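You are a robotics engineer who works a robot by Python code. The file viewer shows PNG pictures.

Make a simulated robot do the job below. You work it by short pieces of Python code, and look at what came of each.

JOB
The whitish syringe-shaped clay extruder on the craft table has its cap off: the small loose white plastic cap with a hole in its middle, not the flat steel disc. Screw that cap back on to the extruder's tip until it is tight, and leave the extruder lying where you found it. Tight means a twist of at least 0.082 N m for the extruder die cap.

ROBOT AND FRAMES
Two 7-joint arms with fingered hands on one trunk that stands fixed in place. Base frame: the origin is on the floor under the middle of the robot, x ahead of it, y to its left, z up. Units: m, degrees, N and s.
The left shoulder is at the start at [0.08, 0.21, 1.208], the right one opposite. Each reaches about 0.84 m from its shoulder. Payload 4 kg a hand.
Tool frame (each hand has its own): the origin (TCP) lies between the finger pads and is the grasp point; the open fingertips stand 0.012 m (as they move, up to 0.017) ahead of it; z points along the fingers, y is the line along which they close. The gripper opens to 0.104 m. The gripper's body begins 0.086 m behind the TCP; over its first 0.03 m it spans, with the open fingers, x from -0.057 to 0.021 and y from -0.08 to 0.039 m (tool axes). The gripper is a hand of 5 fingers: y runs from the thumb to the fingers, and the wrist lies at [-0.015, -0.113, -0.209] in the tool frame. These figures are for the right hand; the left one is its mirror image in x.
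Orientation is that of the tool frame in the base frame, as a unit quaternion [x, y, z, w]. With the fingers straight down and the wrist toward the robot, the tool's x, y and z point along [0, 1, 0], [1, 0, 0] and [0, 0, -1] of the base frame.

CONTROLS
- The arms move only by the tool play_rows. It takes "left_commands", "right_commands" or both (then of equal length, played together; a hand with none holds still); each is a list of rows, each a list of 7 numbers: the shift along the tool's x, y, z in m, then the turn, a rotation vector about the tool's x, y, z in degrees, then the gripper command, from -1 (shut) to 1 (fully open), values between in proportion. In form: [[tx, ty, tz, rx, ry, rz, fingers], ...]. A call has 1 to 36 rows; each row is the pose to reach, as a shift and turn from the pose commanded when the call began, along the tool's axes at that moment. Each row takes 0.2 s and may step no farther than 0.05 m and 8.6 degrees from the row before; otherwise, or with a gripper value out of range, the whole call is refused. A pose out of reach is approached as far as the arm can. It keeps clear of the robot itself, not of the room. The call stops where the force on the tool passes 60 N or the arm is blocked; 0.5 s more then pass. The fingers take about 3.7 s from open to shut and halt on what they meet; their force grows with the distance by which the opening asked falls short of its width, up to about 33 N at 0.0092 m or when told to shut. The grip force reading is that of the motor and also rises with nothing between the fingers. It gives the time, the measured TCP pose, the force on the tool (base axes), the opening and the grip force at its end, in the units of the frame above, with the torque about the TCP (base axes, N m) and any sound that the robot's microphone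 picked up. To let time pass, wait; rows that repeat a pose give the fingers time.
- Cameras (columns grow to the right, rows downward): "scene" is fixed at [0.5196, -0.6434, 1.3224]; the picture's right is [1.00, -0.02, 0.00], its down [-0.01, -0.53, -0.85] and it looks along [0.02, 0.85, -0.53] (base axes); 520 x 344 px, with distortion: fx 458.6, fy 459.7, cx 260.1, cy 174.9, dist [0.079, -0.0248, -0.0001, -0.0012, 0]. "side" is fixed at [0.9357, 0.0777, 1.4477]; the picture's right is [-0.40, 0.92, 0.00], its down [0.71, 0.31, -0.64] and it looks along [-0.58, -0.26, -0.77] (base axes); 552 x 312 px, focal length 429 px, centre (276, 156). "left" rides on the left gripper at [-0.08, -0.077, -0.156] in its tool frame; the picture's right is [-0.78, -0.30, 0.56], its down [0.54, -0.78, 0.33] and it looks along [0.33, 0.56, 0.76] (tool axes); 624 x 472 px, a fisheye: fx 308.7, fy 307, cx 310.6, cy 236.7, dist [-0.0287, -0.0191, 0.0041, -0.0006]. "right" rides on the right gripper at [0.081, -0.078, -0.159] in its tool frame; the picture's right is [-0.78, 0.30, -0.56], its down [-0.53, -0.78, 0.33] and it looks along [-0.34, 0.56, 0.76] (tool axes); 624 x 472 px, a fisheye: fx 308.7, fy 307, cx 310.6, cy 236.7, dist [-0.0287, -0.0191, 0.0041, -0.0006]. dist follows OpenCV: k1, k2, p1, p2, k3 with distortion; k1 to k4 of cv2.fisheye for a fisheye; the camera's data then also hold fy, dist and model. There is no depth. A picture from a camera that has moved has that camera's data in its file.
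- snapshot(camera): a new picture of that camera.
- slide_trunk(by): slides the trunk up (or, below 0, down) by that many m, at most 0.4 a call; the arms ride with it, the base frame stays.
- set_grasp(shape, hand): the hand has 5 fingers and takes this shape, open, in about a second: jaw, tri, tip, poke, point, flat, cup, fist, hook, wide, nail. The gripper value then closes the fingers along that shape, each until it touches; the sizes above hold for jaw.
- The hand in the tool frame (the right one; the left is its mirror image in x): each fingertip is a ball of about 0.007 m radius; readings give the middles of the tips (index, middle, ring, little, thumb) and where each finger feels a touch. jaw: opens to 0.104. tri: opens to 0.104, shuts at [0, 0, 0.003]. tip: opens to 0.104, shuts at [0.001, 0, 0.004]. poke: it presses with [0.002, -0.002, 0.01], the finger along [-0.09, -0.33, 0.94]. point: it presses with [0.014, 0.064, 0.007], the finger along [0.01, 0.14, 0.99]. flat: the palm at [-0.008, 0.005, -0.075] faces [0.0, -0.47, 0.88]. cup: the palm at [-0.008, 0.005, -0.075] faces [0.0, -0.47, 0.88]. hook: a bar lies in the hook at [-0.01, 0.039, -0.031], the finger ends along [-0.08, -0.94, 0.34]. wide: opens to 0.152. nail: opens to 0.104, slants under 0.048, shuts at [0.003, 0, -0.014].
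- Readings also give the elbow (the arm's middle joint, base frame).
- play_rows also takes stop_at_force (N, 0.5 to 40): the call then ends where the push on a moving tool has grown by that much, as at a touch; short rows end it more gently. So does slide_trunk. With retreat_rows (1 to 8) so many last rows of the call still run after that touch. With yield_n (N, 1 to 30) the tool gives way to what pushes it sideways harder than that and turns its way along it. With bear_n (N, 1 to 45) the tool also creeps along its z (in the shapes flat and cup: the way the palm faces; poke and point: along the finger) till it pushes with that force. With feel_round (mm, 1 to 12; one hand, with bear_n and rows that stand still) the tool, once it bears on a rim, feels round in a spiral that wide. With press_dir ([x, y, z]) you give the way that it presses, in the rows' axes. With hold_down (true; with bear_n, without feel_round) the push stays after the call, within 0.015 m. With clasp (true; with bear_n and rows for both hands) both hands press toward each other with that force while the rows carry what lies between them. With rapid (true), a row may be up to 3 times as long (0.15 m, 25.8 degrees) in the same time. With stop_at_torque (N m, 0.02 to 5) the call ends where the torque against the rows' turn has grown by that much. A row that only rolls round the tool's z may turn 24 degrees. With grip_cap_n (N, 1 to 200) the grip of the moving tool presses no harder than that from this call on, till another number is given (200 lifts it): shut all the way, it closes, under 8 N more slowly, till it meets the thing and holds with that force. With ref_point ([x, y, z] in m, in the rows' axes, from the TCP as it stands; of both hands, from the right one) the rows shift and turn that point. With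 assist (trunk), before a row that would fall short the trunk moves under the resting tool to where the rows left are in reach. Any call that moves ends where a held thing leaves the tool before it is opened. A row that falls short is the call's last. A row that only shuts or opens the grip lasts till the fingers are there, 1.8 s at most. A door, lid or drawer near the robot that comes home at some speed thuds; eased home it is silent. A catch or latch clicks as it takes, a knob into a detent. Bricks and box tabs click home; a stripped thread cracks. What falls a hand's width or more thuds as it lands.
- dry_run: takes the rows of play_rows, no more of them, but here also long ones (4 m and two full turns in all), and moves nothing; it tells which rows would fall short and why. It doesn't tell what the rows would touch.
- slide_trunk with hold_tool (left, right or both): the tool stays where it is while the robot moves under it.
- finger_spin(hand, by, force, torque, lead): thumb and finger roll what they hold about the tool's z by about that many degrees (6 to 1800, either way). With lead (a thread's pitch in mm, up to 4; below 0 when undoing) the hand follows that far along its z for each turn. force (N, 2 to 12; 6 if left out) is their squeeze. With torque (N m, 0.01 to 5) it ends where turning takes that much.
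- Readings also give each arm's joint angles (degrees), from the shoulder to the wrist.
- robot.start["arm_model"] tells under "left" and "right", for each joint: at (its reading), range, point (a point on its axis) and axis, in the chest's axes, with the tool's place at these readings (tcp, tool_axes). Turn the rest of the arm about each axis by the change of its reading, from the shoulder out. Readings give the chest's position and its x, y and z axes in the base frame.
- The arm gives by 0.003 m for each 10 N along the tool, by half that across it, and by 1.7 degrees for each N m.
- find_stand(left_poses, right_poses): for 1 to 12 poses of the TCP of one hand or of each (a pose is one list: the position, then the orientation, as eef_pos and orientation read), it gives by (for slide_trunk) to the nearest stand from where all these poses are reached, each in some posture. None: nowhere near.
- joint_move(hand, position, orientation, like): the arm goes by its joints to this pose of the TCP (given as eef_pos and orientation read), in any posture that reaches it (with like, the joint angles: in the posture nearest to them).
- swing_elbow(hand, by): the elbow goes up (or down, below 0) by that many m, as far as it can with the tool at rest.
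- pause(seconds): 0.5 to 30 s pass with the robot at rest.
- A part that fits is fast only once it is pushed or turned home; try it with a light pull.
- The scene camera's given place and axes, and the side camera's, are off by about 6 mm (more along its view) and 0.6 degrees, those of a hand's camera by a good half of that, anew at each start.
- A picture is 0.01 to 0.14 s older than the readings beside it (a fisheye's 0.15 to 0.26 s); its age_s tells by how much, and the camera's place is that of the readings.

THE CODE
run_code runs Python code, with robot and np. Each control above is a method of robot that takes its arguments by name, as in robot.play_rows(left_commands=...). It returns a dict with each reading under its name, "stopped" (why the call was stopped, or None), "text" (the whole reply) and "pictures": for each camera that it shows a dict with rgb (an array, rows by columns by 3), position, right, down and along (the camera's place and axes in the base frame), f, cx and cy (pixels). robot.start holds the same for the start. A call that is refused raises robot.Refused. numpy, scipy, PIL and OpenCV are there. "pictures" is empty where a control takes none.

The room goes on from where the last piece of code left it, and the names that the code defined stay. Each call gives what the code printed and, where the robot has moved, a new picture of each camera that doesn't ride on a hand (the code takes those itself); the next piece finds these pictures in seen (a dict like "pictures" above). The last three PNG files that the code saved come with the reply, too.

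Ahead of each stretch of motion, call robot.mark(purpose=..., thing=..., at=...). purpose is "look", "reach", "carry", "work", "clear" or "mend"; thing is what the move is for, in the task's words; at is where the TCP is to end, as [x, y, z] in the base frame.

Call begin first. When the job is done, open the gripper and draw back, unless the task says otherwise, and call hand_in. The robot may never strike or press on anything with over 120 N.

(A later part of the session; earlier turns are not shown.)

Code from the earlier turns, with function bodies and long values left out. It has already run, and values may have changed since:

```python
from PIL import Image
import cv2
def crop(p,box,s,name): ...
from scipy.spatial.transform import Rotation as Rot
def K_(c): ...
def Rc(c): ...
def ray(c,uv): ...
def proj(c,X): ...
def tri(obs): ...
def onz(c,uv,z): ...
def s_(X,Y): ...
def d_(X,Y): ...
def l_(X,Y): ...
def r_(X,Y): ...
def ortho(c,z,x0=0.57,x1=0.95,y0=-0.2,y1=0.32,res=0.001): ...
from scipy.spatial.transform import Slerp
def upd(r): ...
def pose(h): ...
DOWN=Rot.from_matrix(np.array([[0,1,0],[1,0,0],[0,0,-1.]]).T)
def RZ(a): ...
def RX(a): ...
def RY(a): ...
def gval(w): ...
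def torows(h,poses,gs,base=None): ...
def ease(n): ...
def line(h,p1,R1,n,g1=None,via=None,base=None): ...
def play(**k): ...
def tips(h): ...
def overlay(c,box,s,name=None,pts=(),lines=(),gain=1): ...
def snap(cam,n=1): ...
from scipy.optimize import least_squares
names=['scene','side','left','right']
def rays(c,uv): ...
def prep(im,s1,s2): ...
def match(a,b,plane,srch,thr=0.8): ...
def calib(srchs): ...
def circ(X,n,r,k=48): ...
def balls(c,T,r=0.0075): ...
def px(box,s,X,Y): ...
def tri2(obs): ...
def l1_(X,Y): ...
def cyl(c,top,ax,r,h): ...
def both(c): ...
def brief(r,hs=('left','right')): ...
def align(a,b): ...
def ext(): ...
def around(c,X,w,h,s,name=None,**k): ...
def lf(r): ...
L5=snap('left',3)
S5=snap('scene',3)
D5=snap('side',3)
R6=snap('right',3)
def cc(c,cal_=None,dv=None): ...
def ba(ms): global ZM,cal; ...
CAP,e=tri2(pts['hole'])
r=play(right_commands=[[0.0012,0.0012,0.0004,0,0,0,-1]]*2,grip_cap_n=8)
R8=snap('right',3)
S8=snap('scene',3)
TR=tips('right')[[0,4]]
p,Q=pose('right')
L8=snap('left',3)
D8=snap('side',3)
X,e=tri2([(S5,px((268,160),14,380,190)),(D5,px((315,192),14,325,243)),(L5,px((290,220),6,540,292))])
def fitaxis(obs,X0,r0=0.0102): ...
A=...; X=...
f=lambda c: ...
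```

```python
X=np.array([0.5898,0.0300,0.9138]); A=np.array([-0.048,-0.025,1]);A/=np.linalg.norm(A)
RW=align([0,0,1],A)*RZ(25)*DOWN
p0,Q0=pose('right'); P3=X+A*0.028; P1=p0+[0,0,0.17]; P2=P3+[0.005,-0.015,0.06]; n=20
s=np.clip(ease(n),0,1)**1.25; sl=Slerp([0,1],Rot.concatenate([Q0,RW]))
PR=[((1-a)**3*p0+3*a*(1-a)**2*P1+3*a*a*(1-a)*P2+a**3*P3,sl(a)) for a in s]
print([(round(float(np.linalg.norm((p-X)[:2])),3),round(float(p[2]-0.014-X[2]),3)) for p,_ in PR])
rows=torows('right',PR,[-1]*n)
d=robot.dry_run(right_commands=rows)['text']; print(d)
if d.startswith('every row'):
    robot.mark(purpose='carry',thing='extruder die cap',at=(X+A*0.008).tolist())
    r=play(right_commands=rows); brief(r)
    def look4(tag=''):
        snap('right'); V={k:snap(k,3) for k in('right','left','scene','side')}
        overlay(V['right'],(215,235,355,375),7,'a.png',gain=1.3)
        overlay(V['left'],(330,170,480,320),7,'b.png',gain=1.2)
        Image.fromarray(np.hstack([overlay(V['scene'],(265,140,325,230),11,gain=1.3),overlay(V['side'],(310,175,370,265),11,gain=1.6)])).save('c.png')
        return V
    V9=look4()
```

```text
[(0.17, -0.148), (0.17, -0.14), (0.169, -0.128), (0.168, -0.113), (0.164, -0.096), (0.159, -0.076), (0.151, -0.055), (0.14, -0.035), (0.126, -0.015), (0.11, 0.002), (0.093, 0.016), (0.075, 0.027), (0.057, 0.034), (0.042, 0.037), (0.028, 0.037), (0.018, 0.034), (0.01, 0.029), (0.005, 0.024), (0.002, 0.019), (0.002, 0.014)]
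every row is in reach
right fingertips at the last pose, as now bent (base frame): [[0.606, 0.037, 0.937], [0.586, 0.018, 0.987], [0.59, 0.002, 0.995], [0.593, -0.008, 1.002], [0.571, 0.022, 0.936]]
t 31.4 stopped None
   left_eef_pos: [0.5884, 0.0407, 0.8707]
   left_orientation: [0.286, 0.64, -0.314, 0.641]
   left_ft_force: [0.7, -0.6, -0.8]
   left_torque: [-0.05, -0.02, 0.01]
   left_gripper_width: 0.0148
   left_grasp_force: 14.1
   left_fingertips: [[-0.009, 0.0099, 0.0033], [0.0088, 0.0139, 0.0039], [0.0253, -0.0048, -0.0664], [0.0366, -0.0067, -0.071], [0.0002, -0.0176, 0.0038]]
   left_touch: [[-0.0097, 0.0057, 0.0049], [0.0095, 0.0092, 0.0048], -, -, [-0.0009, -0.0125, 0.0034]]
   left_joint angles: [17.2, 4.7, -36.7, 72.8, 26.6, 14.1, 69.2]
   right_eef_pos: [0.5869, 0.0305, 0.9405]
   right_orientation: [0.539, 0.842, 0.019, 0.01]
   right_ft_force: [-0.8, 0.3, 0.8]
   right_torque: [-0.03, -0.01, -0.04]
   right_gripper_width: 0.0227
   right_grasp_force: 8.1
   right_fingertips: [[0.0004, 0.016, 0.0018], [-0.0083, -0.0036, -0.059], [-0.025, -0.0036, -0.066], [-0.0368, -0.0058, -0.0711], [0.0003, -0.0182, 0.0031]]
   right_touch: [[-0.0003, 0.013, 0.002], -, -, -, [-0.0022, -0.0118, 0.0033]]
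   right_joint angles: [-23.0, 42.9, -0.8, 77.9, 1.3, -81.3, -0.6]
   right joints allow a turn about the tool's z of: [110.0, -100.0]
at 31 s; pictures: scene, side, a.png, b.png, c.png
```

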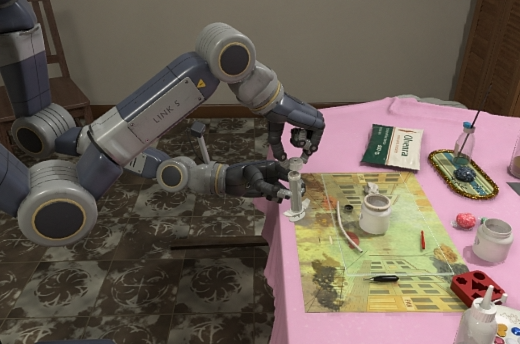

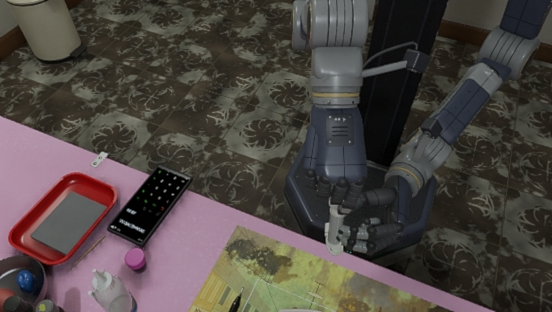

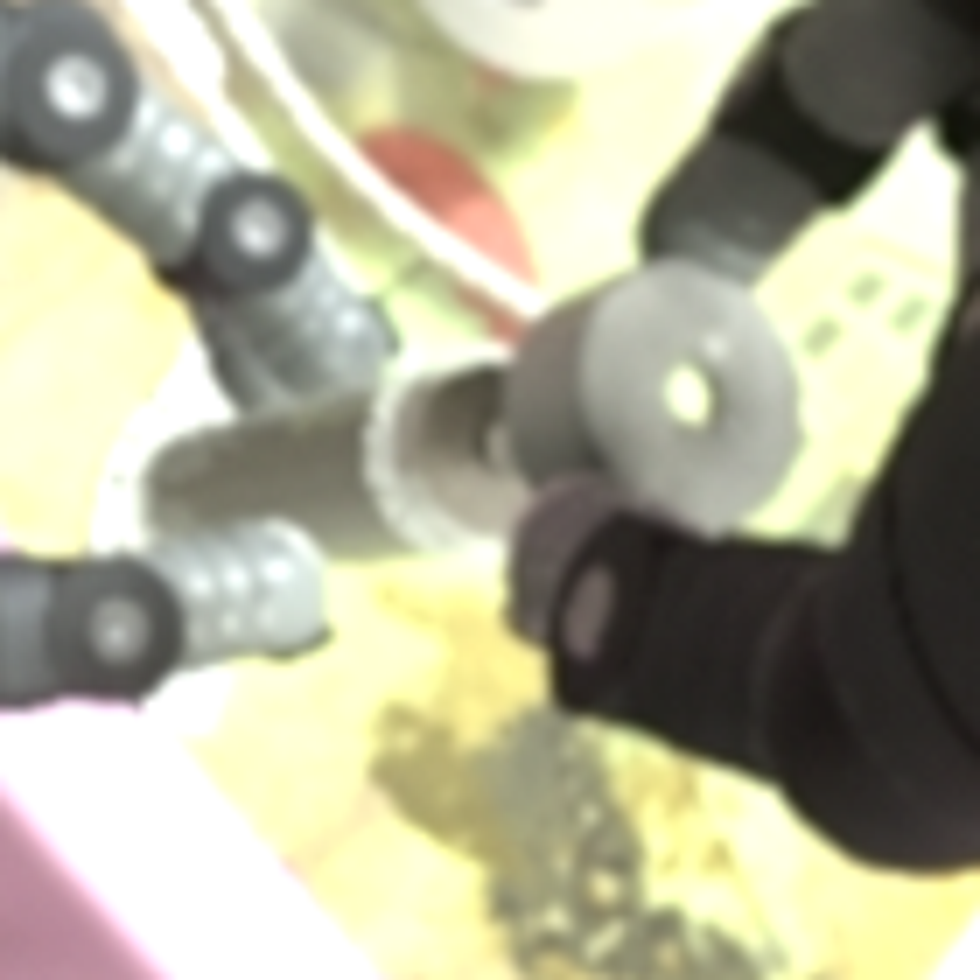

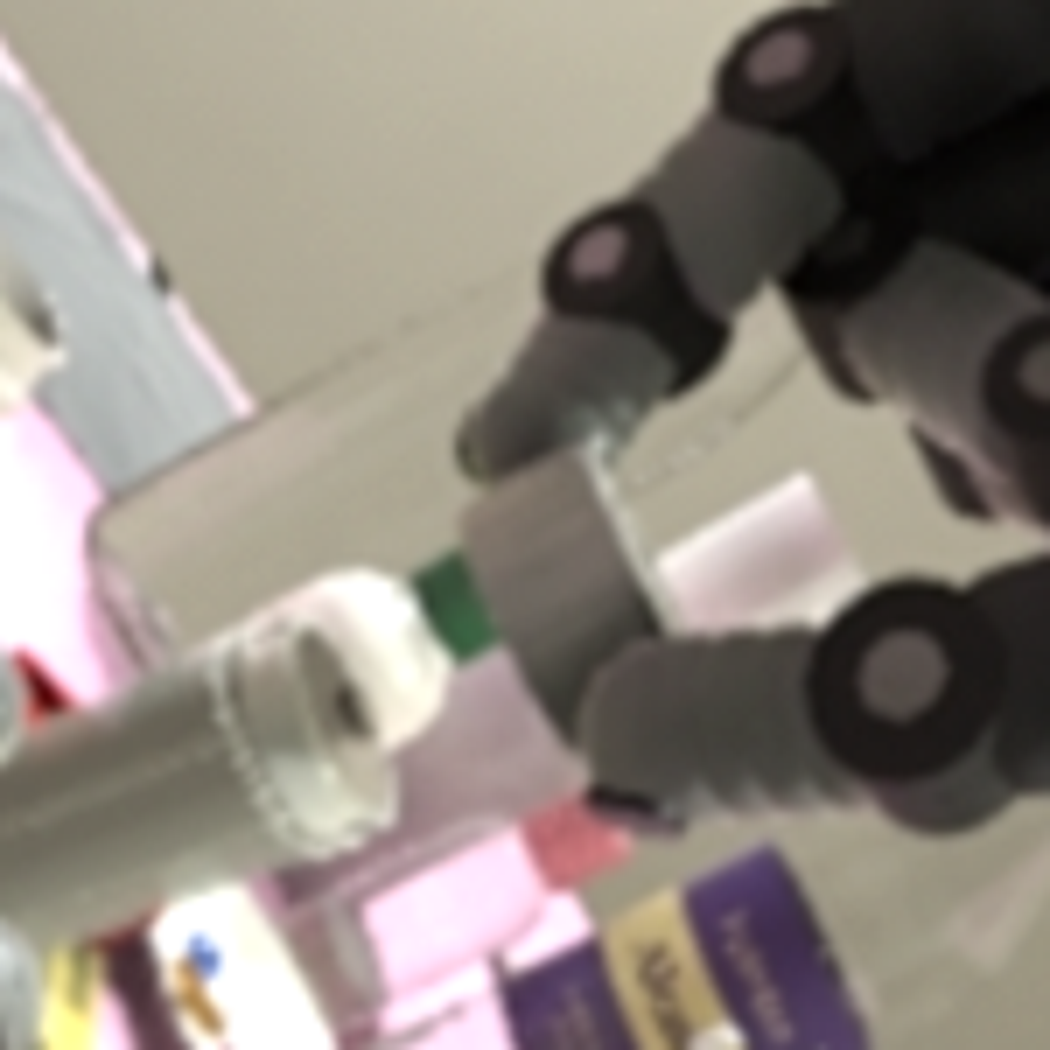

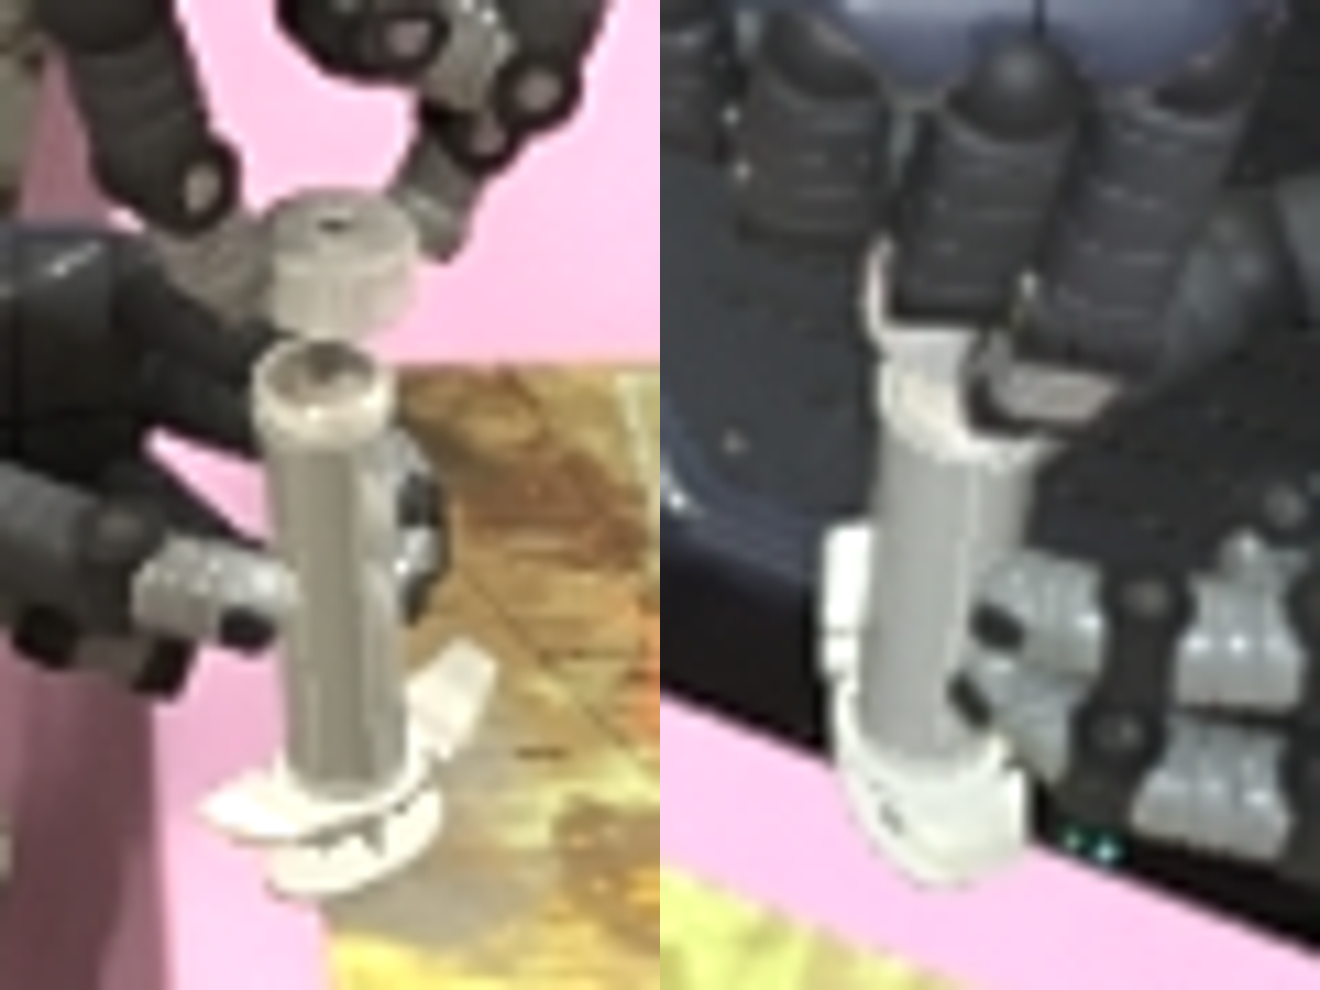

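```python
def rect(c,X,A,w=0.05,lo=-0.045,hi=0.045,res=0.0001,gain=1.3,grid=True):
    c=cc(c); v=X-c['position']; v/=np.linalg.norm(v); s=np.cross(v,A); s/=np.linalg.norm(s)
    u,t=np.meshgrid(np.arange(-w/2,w/2,res),np.arange(hi,lo,-res))
    uv=proj(c,(X+u[...,None]*s+t[...,None]*A).reshape(-1,3)).reshape(*u.shape,2).astype(np.float32)
    im=cv2.remap(c['rgb'],uv[...,0],uv[...,1],cv2.INTER_CUBIC); im=(255*(im/255.)**(1/gain)).astype(np.uint8)
    if grid:
        for a,col in((0,(255,0,0)),(-.013,(0,0,255)),(.013,(0,0,255)),(-.01,(0,200,0)),(.01,(0,200,0))): im[::3,int(round((a+w/2)/res))]=col
        for a in np.arange(-0.04,0.041,0.01):
            if lo<a<hi: im[int(round((hi-a)/res)),::(2 if abs(a)<1e-6 else 6)]=(255,0,0)
    return im,s
V=V9
Xc,e=tri2([(V['right'],px((215,235),7,690,397)),(V['left'],px((330,170),7,648,555)),(V['scene'],px((265,140),11,338,226))]);print(Xc,e)
Xt,e=tri2([(V['right'],px((215,235),7,500,445)),(V['left'],px((330,170),7,345,714)),(V['scene'],px((265,140),11,324,376))]);print(Xt,e)
d=Xc-Xt; print(d@A,d-A*(d@A))
o=[rect(V[k],Xt,A) for k in('left','scene','right')]; print([x[1] for x in o])
Image.fromarray(np.hstack([x[0] for x in o])).save('a.png')
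f=lambda c:cyl(c,Xc,A,0.0128,0.014)+cyl(c,Xt,A,0.0102,0.078)
overlay(cc(V['right']),(215,235,355,375),7,'b.png',lines=f(cc(V['right'])))
overlay(cc(V['left']),(330,170,480,320),7,'c.png',lines=f(cc(V['left'])))
p,Q=pose('right'); print(Q.inv().apply(Xc-p))
```

```text
[0.589  0.0277 0.9423] [0.0011, 0.0012, 0.0009]
[0.5879 0.0301 0.913 ] [0.0013, 0.0014, 0.0005]
0.02923713967234349 [ 0.0025 -0.0017  0.0001]
[array([-0.4666, -0.8833, -0.0445]), array([ 0.9968, -0.0651,  0.0462]), array([-0.3762, -0.9256, -0.0412])]
[-0.0034  0.0008 -0.0018]
at 31 s; pictures: a.png, b.png, c.png
```

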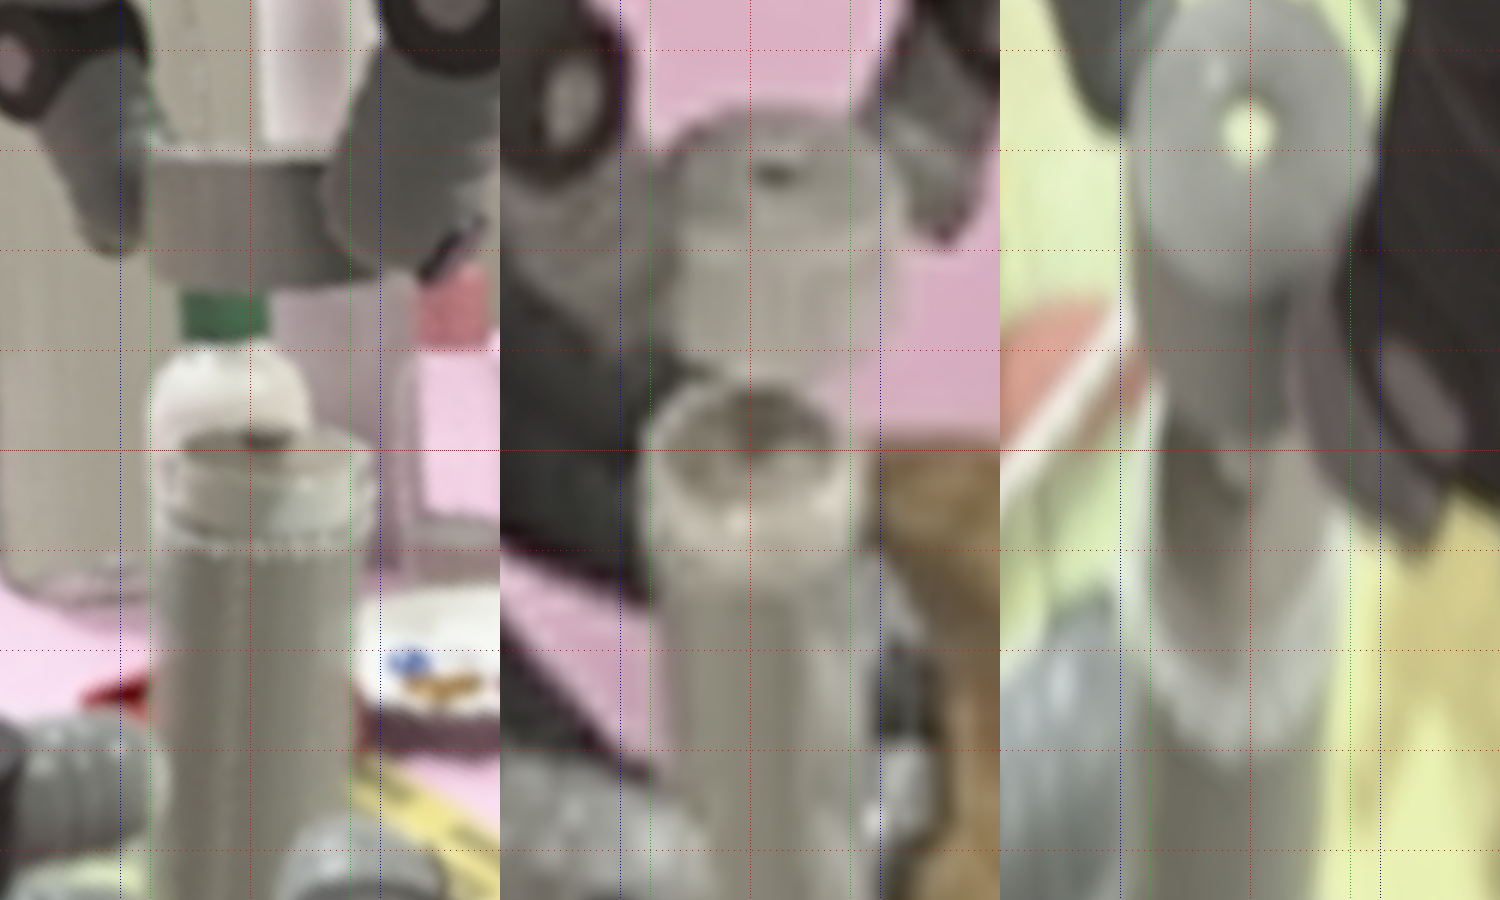

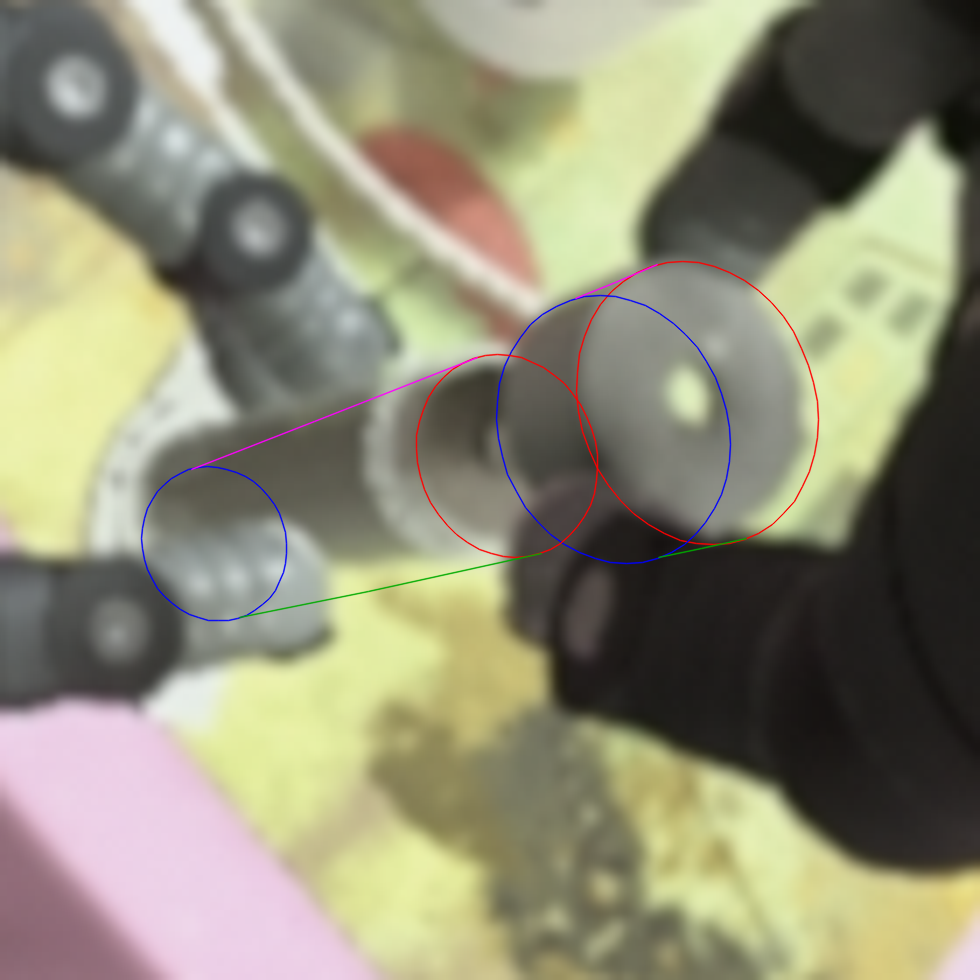

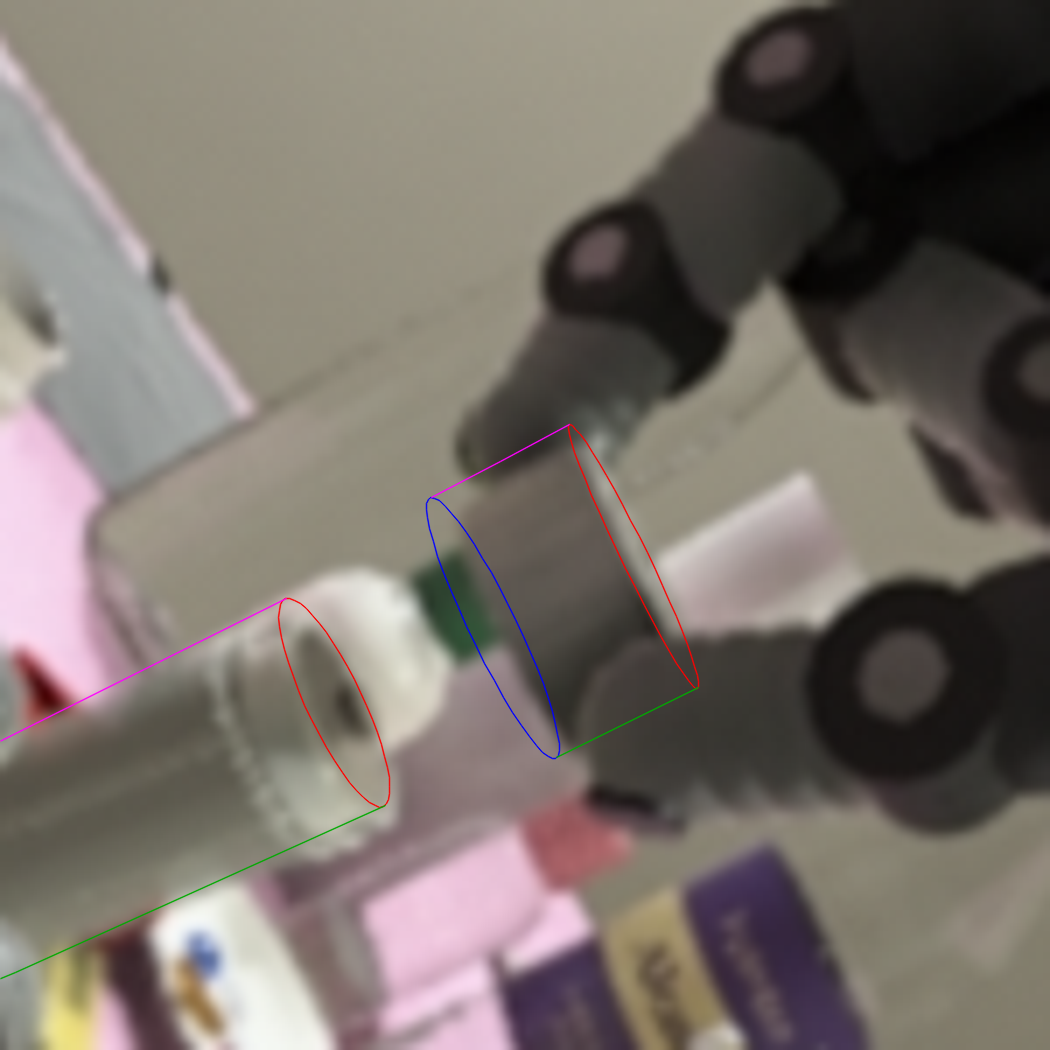

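```python
A2=np.array([-0.066,-0.048,1]);A2/=np.linalg.norm(A2)
def movept(h,Xnow,Xnew,dR,n,**k):
    p,Q=pose(h); Q1=dR*Q; p1=Xnew-dR.apply(Xnow-p)
    return play(**{h+'_commands':line(h,p1,Q1,n)},**k)
r=movept('right',Xc,Xt+A2*0.0165,align(A,A2),5,stop_at_force=3); brief(r)
A=A2
def look3(X,A,**k):
    snap('right'); V={k_:snap(k_,4) for k_ in('right','left','scene')}
    o=[rect(V[k_],X,A,**k) for k_ in('left','scene','right')]
    Image.fromarray(np.hstack([x[0] for x in o])).save('a.png')
    overlay(V['right'],(215,235,355,375),7,'b.png',gain=1.2)
    return V
V10=look3(Xt,A)
```

```text
t 32.8 stopped None
   left_eef_pos: [0.5884, 0.0407, 0.8707]
   left_orientation: [0.286, 0.64, -0.314, 0.641]
   left_ft_force: [-0.5, -0.1, -1.4]
   left_torque: [0.0, -0.03, 0.0]
   left_gripper_width: 0.0125
   left_grasp_force: 13.5
   left_fingertips: [[-0.0102, 0.0101, 0.0036], [0.0088, 0.0139, 0.0039], [0.0253, -0.0048, -0.0664], [0.0366, -0.0067, -0.071], [0.0002, -0.0176, 0.0038]]
   left_touch: [[-0.0089, 0.0055, 0.0047], [0.0092, 0.0089, 0.0041], -, -, [-0.0006, -0.0118, 0.005]]
   left_joint angles: [17.2, 4.7, -36.7, 72.8, 26.6, 14.1, 69.2]
   right_eef_pos: [0.5864, 0.0315, 0.9272]
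   right_orientation: [0.538, 0.842, 0.033, 0.013]
   right_ft_force: [-0.3, -0.4, 0.3]
   right_torque: [0.04, 0.03, 0.02]
   right_gripper_width: 0.0227
   right_grasp_force: 8.3
   right_fingertips: [[0.0004, 0.016, 0.0018], [-0.0083, -0.0036, -0.059], [-0.025, -0.0036, -0.066], [-0.0368, -0.0058, -0.0711], [0.0003, -0.0182, 0.0031]]
   right_touch: [[-0.0005, 0.0129, 0.0025], -, -, -, [-0.0011, -0.0124, 0.0036]]
   right_joint angles: [-22.9, 40.2, -0.6, 79.0, 2.0, -78.0, -0.9]
   right joints allow a turn about the tool's z of: [120.0, -100.0]
at 33 s; pictures: scene, side, a.png, b.png
```

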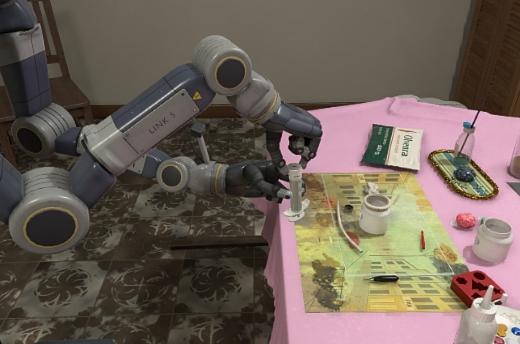

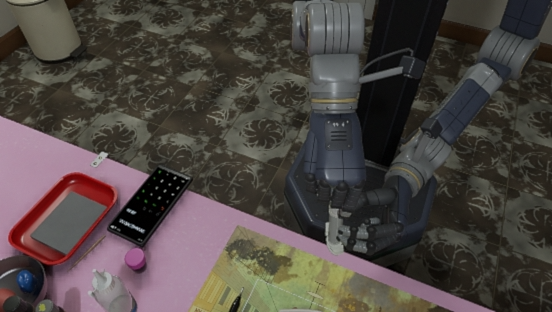

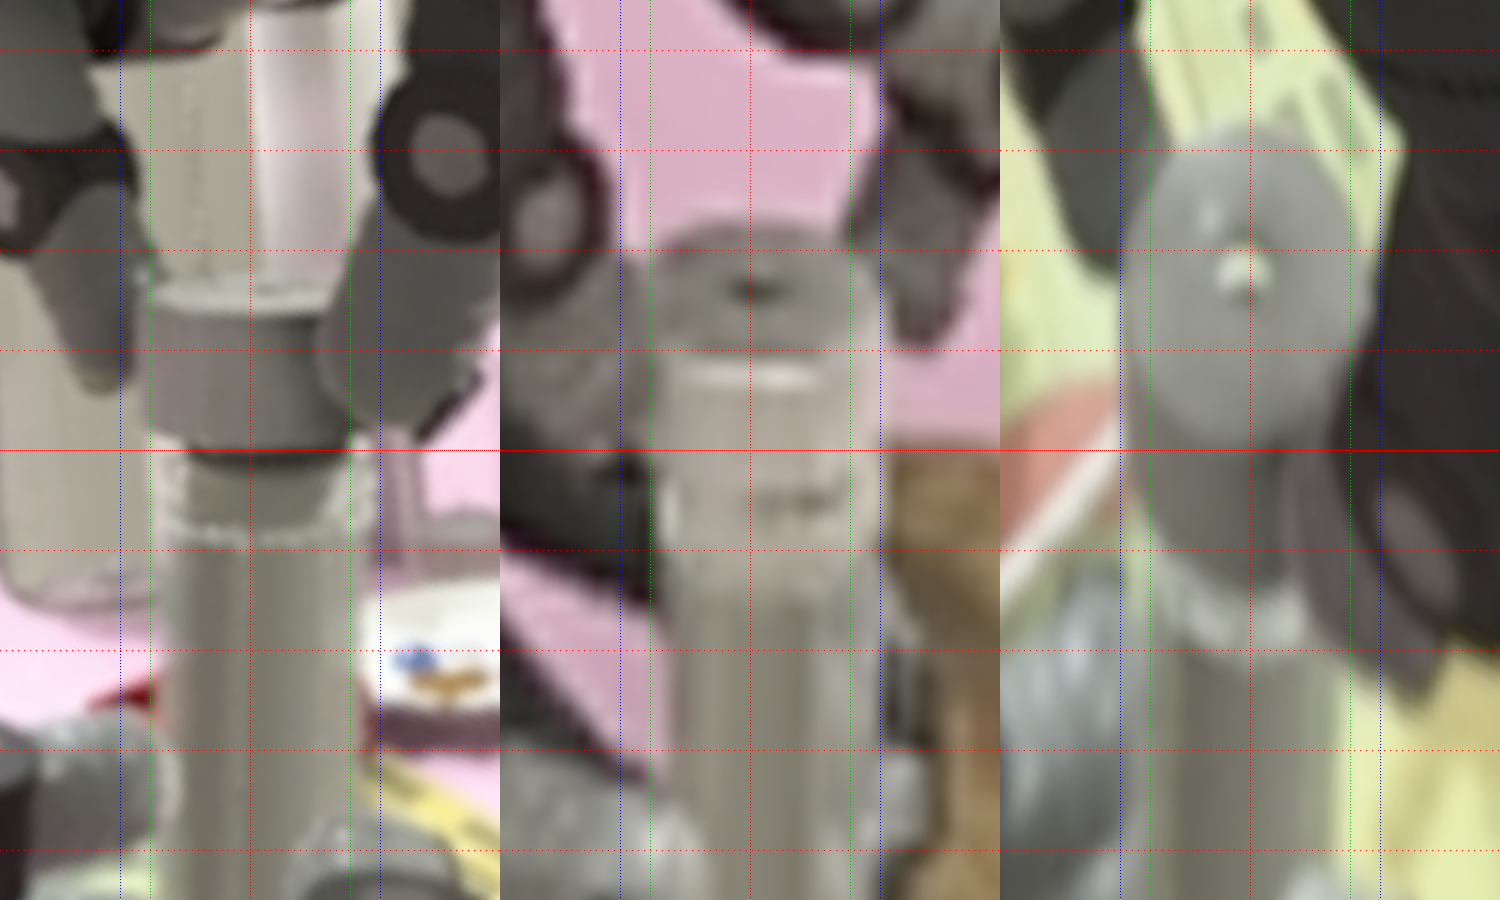

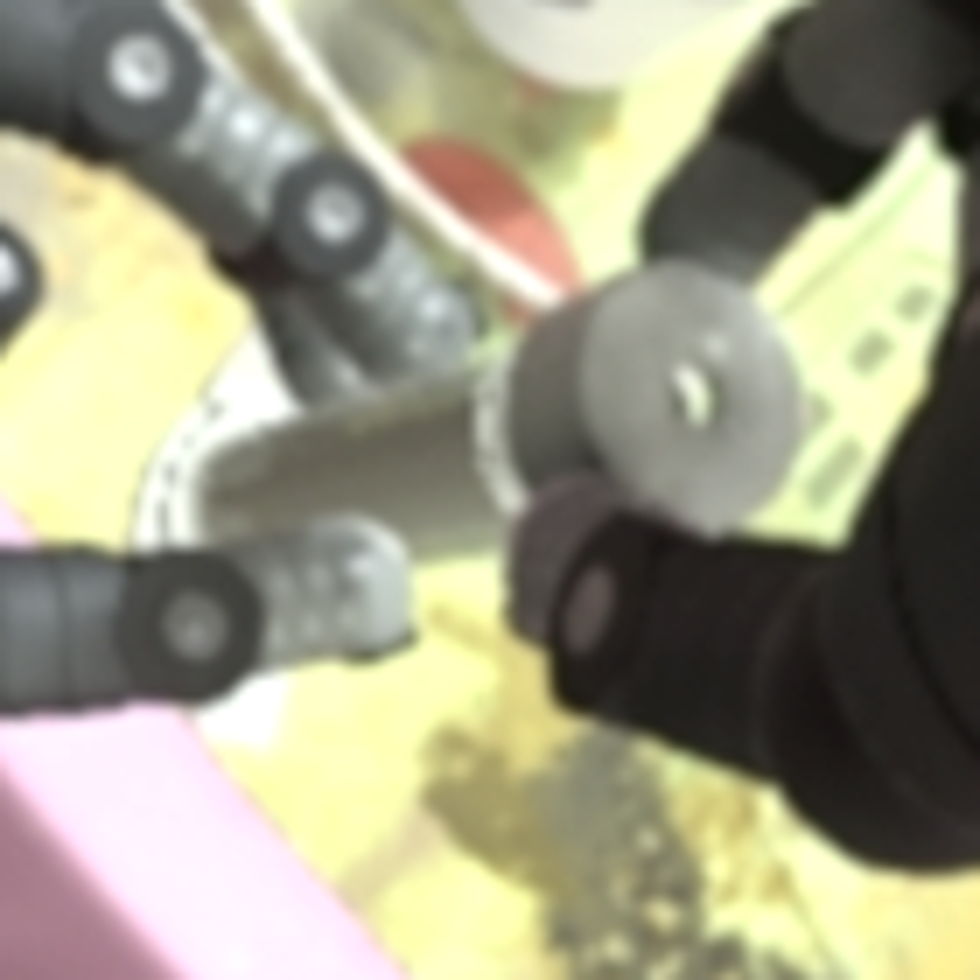

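```python
r=play(right_commands=[[0,0,0,0,0,0,-1]]*8,bear_n=2.5); brief(r)
V11=look3(Xt,A)
```

```text
t 34.6 stopped None
   left_eef_pos: [0.5883, 0.0411, 0.8704]
   left_orientation: [0.285, 0.642, -0.314, 0.638]
   left_ft_force: [-0.4, -0.3, -2.4]
   left_mean force: [-0.1, 0.15, -1.59]
   left_torque: [0.03, 0.04, 0.01]
   left_gripper_width: 0.0131
   left_grasp_force: 14.0
   left_fingertips: [[-0.0092, 0.0108, 0.0032], [0.0092, 0.0131, 0.0022], [0.0253, -0.0048, -0.0664], [0.0366, -0.0067, -0.071], [-0.0006, -0.0167, 0.0036]]
   left_touch: [[-0.0083, 0.0068, 0.005], [0.0093, 0.0083, 0.0047], -, -, [-0.0011, -0.0121, 0.0051]]
   left_joint angles: [17.2, 4.7, -36.6, 73.0, 26.7, 13.7, 69.0]
   right_eef_pos: [0.5873, 0.0313, 0.9237]
   right_orientation: [0.538, 0.842, 0.034, 0.013]
   right_ft_force: [1.3, -0.4, 3.2]
   right_mean force: [-0.25, -0.14, 1.4]
   right_torque: [-0.01, -0.04, 0.01]
   right_gripper_width: 0.0225
   right_grasp_force: 8.0
   right_fingertips: [[0.0004, 0.016, 0.0018], [-0.0086, -0.003, -0.0576], [-0.025, -0.0036, -0.066], [-0.0368, -0.0058, -0.0711], [0.0003, -0.0182, 0.0031]]
   right_touch: [[-0.0007, 0.0125, 0.0028], -, -, -, [-0.0001, -0.0132, 0.0033]]
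   right_joint angles: [-22.9, 39.8, -0.6, 78.7, 2.0, -77.3, -0.9]
   right joints allow a turn about the tool's z of: [110.0, -100.0]
at 35 s; pictures: scene, side, a.png, b.png
```

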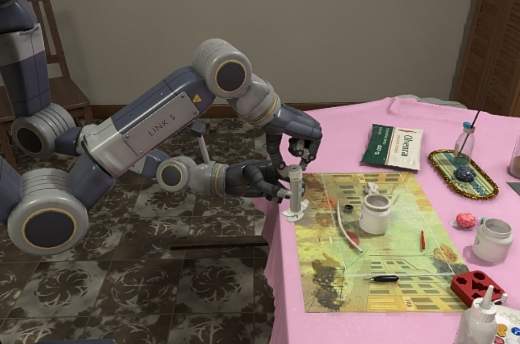

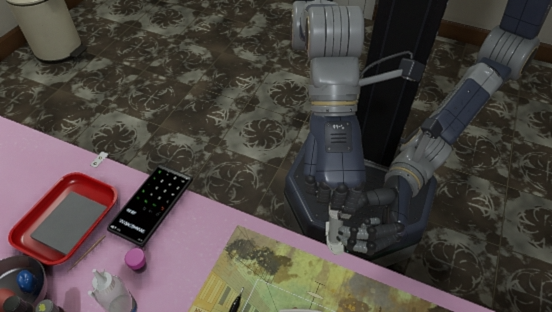

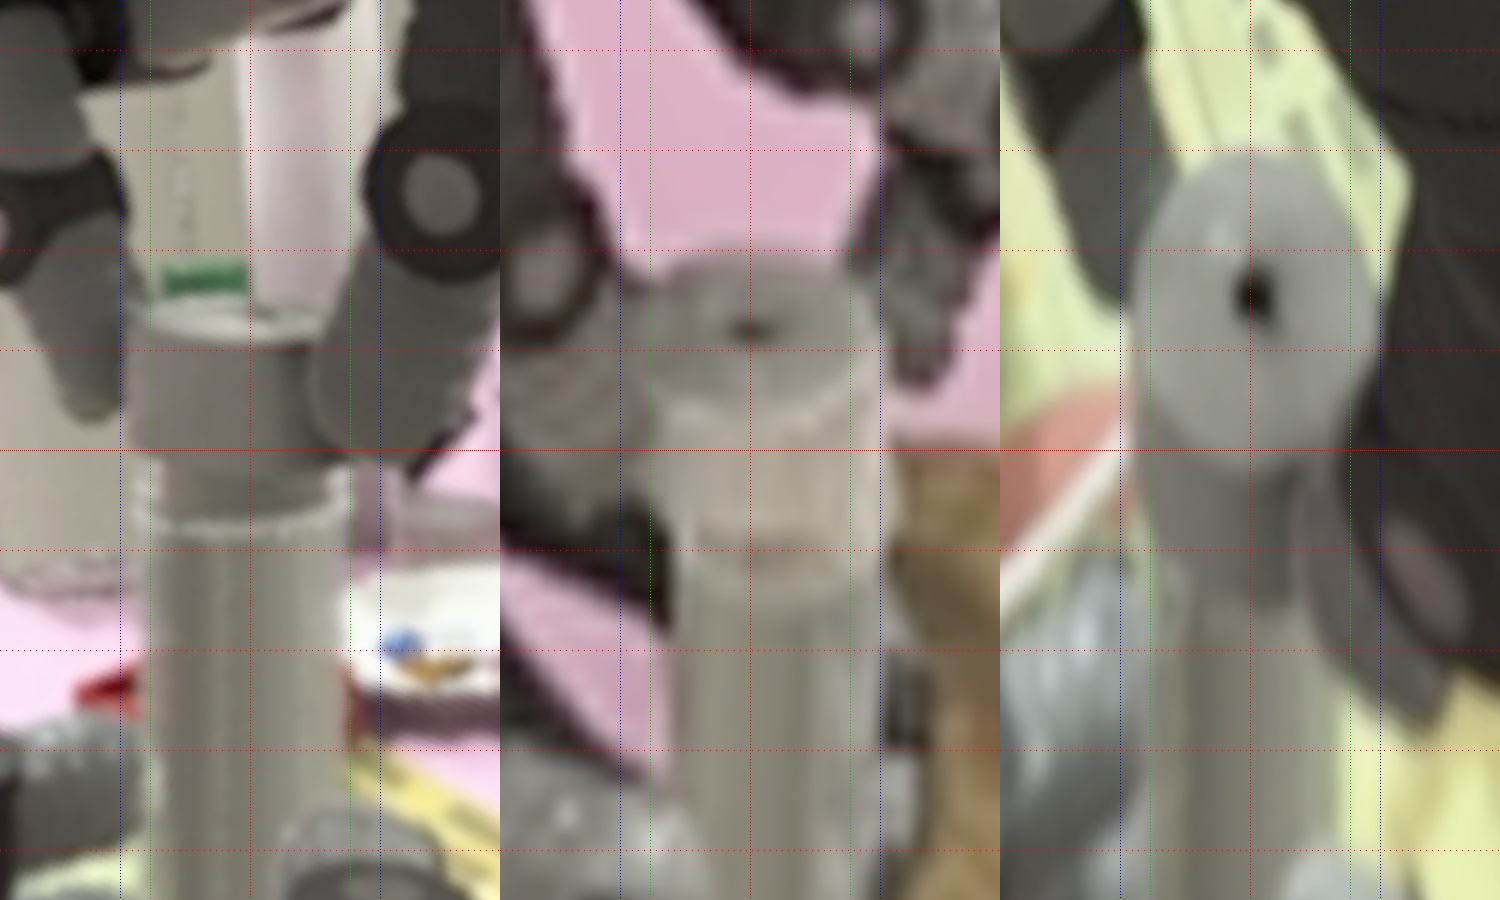

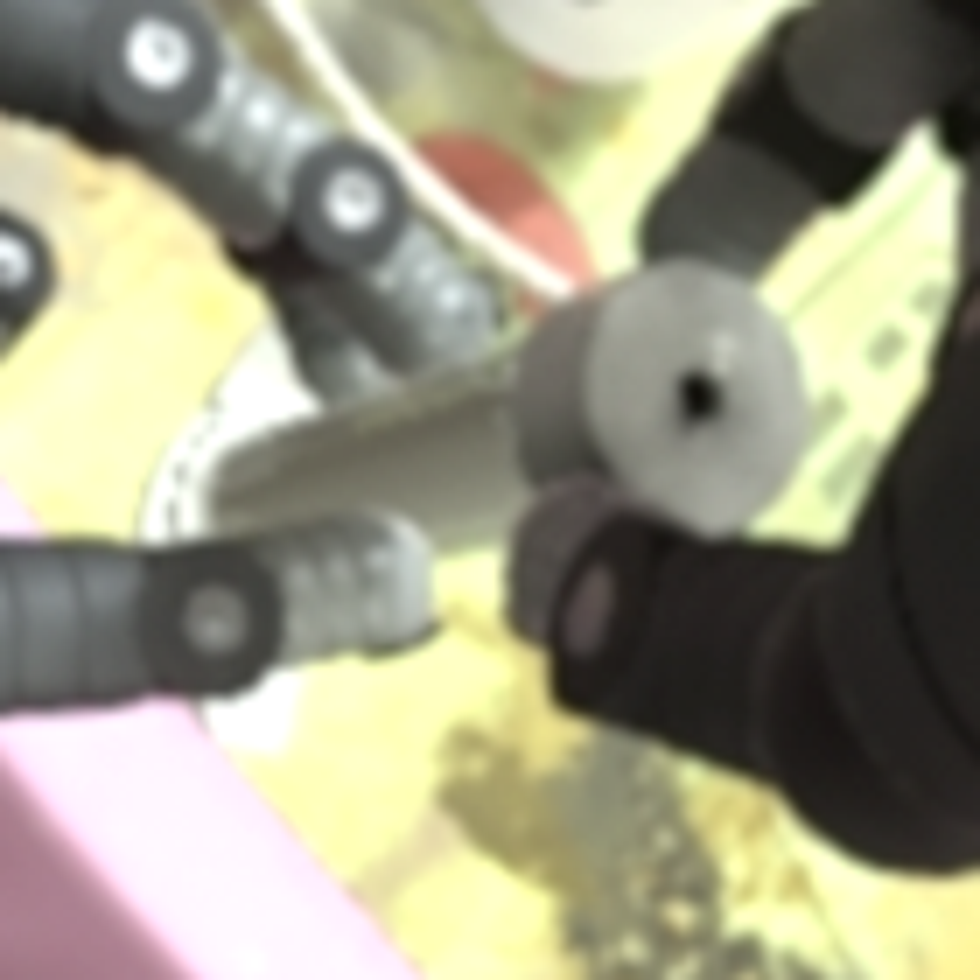

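```python
robot.mark(purpose='work',thing='extruder die cap',at=(pose('right')[0]-A*0.004).tolist())
r=upd(robot.finger_spin(hand='right',by=120,force=7,torque=0.07,lead=2.5)); brief(r)
V12=look3(Xt,A)
```

```text
t 45.4 stopped it turns too hard, or the strokes slip, at about 0.02 N m
   left_eef_pos: [0.5884, 0.041, 0.8712]
   left_orientation: [0.286, 0.641, -0.314, 0.639]
   left_ft_force: [0.0, 0.0, -0.3]
   left_torque: [-0.04, 0.02, 0.02]
   left_gripper_width: 0.0134
   left_grasp_force: 13.8
   left_fingertips: [[-0.0098, 0.0098, 0.0038], [0.0083, 0.0132, 0.0041], [0.0253, -0.0048, -0.0664], [0.0366, -0.0067, -0.071], [-0.0006, -0.0167, 0.0036]]
   left_touch: [[-0.0091, 0.0058, 0.0053], [0.0106, 0.0078, 0.0059], -, -, [-0.0008, -0.0125, 0.0047]]
   left_joint angles: [17.2, 4.7, -36.6, 73.1, 26.8, 13.7, 68.9]
   right_eef_pos: [0.5869, 0.0315, 0.9213]
   right_orientation: [0.538, 0.842, 0.033, 0.013]
   right_ft_force: [0.8, -0.4, -0.2]
   right_torque: [0.01, 0.05, 0.0]
   right_gripper_width: 0.0292
   right_grasp_force: 0.0
   right_fingertips: [[0.0073, 0.0199, 0.0047], [-0.0091, -0.0032, -0.0508], [-0.0244, -0.0048, -0.0587], [-0.037, -0.0065, -0.0657], [-0.0073, -0.0202, 0.0033]]
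   right_joint angles: [-22.9, 39.7, -0.6, 78.5, 2.0, -77.0, -0.9]
   fingers rolled: 107.0
   strokes: 5
   stopped: it turns too hard, or the strokes slip, at about 0.02 N m
at 45 s; pictures: scene, side, a.png, b.png
```

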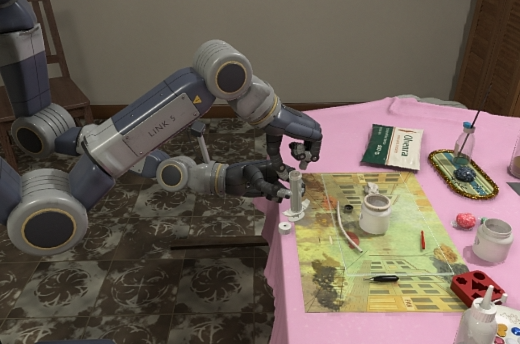

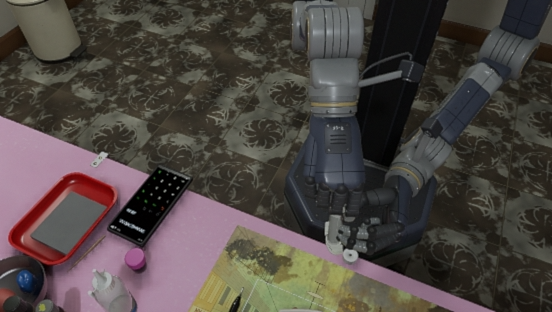

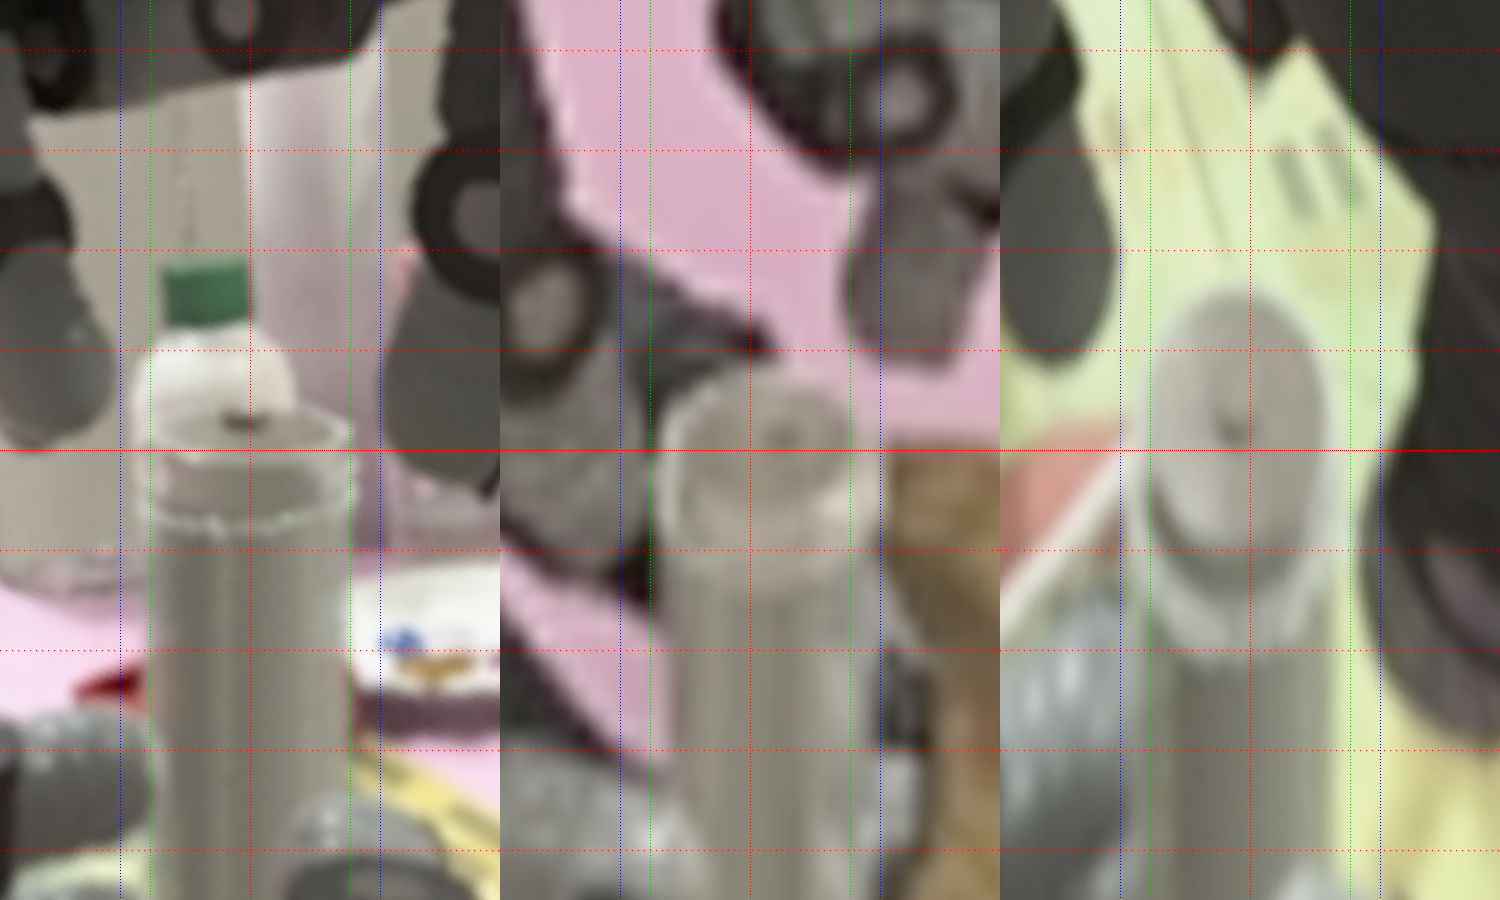

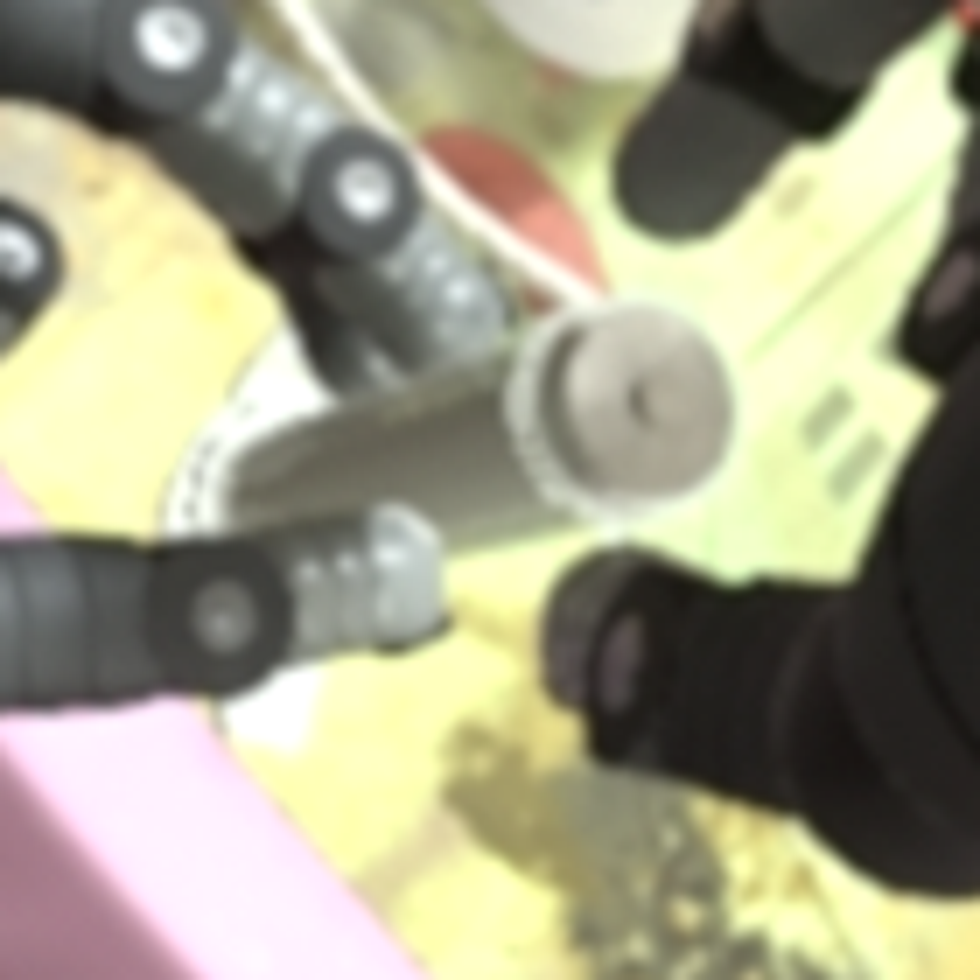

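```python
print(r['text'][-300:])
V={k:snap(k,4) for k in names}
Image.fromarray(np.hstack([overlay(V['scene'],(260,195,320,255),12),overlay(V['side'],(320,225,380,285),12,gain=1.4)])).save('a.png')
overlay(V['right'],(0,0,624,472),2,'b.png')
overlay(V['left'],(0,0,624,472),2,'c.png')
```

```text
ht_elbow: [0.2418, -0.1418, 0.9629]
trunk travel left (down, up): [-0.583, 0.257]
chest position: [0.0034, 0.0015, 1.2077]
chest axes: [[1.0, 0.0, -0.0024], [0.0, 1.0, -0.0004], [0.0024, 0.0004, 1.0]]
fingers rolled: 107.0
strokes: 5
stopped: it turns too hard, or the strokes slip, at about 0.02 N m
at 45 s; pictures: a.png, b.png, c.png
```

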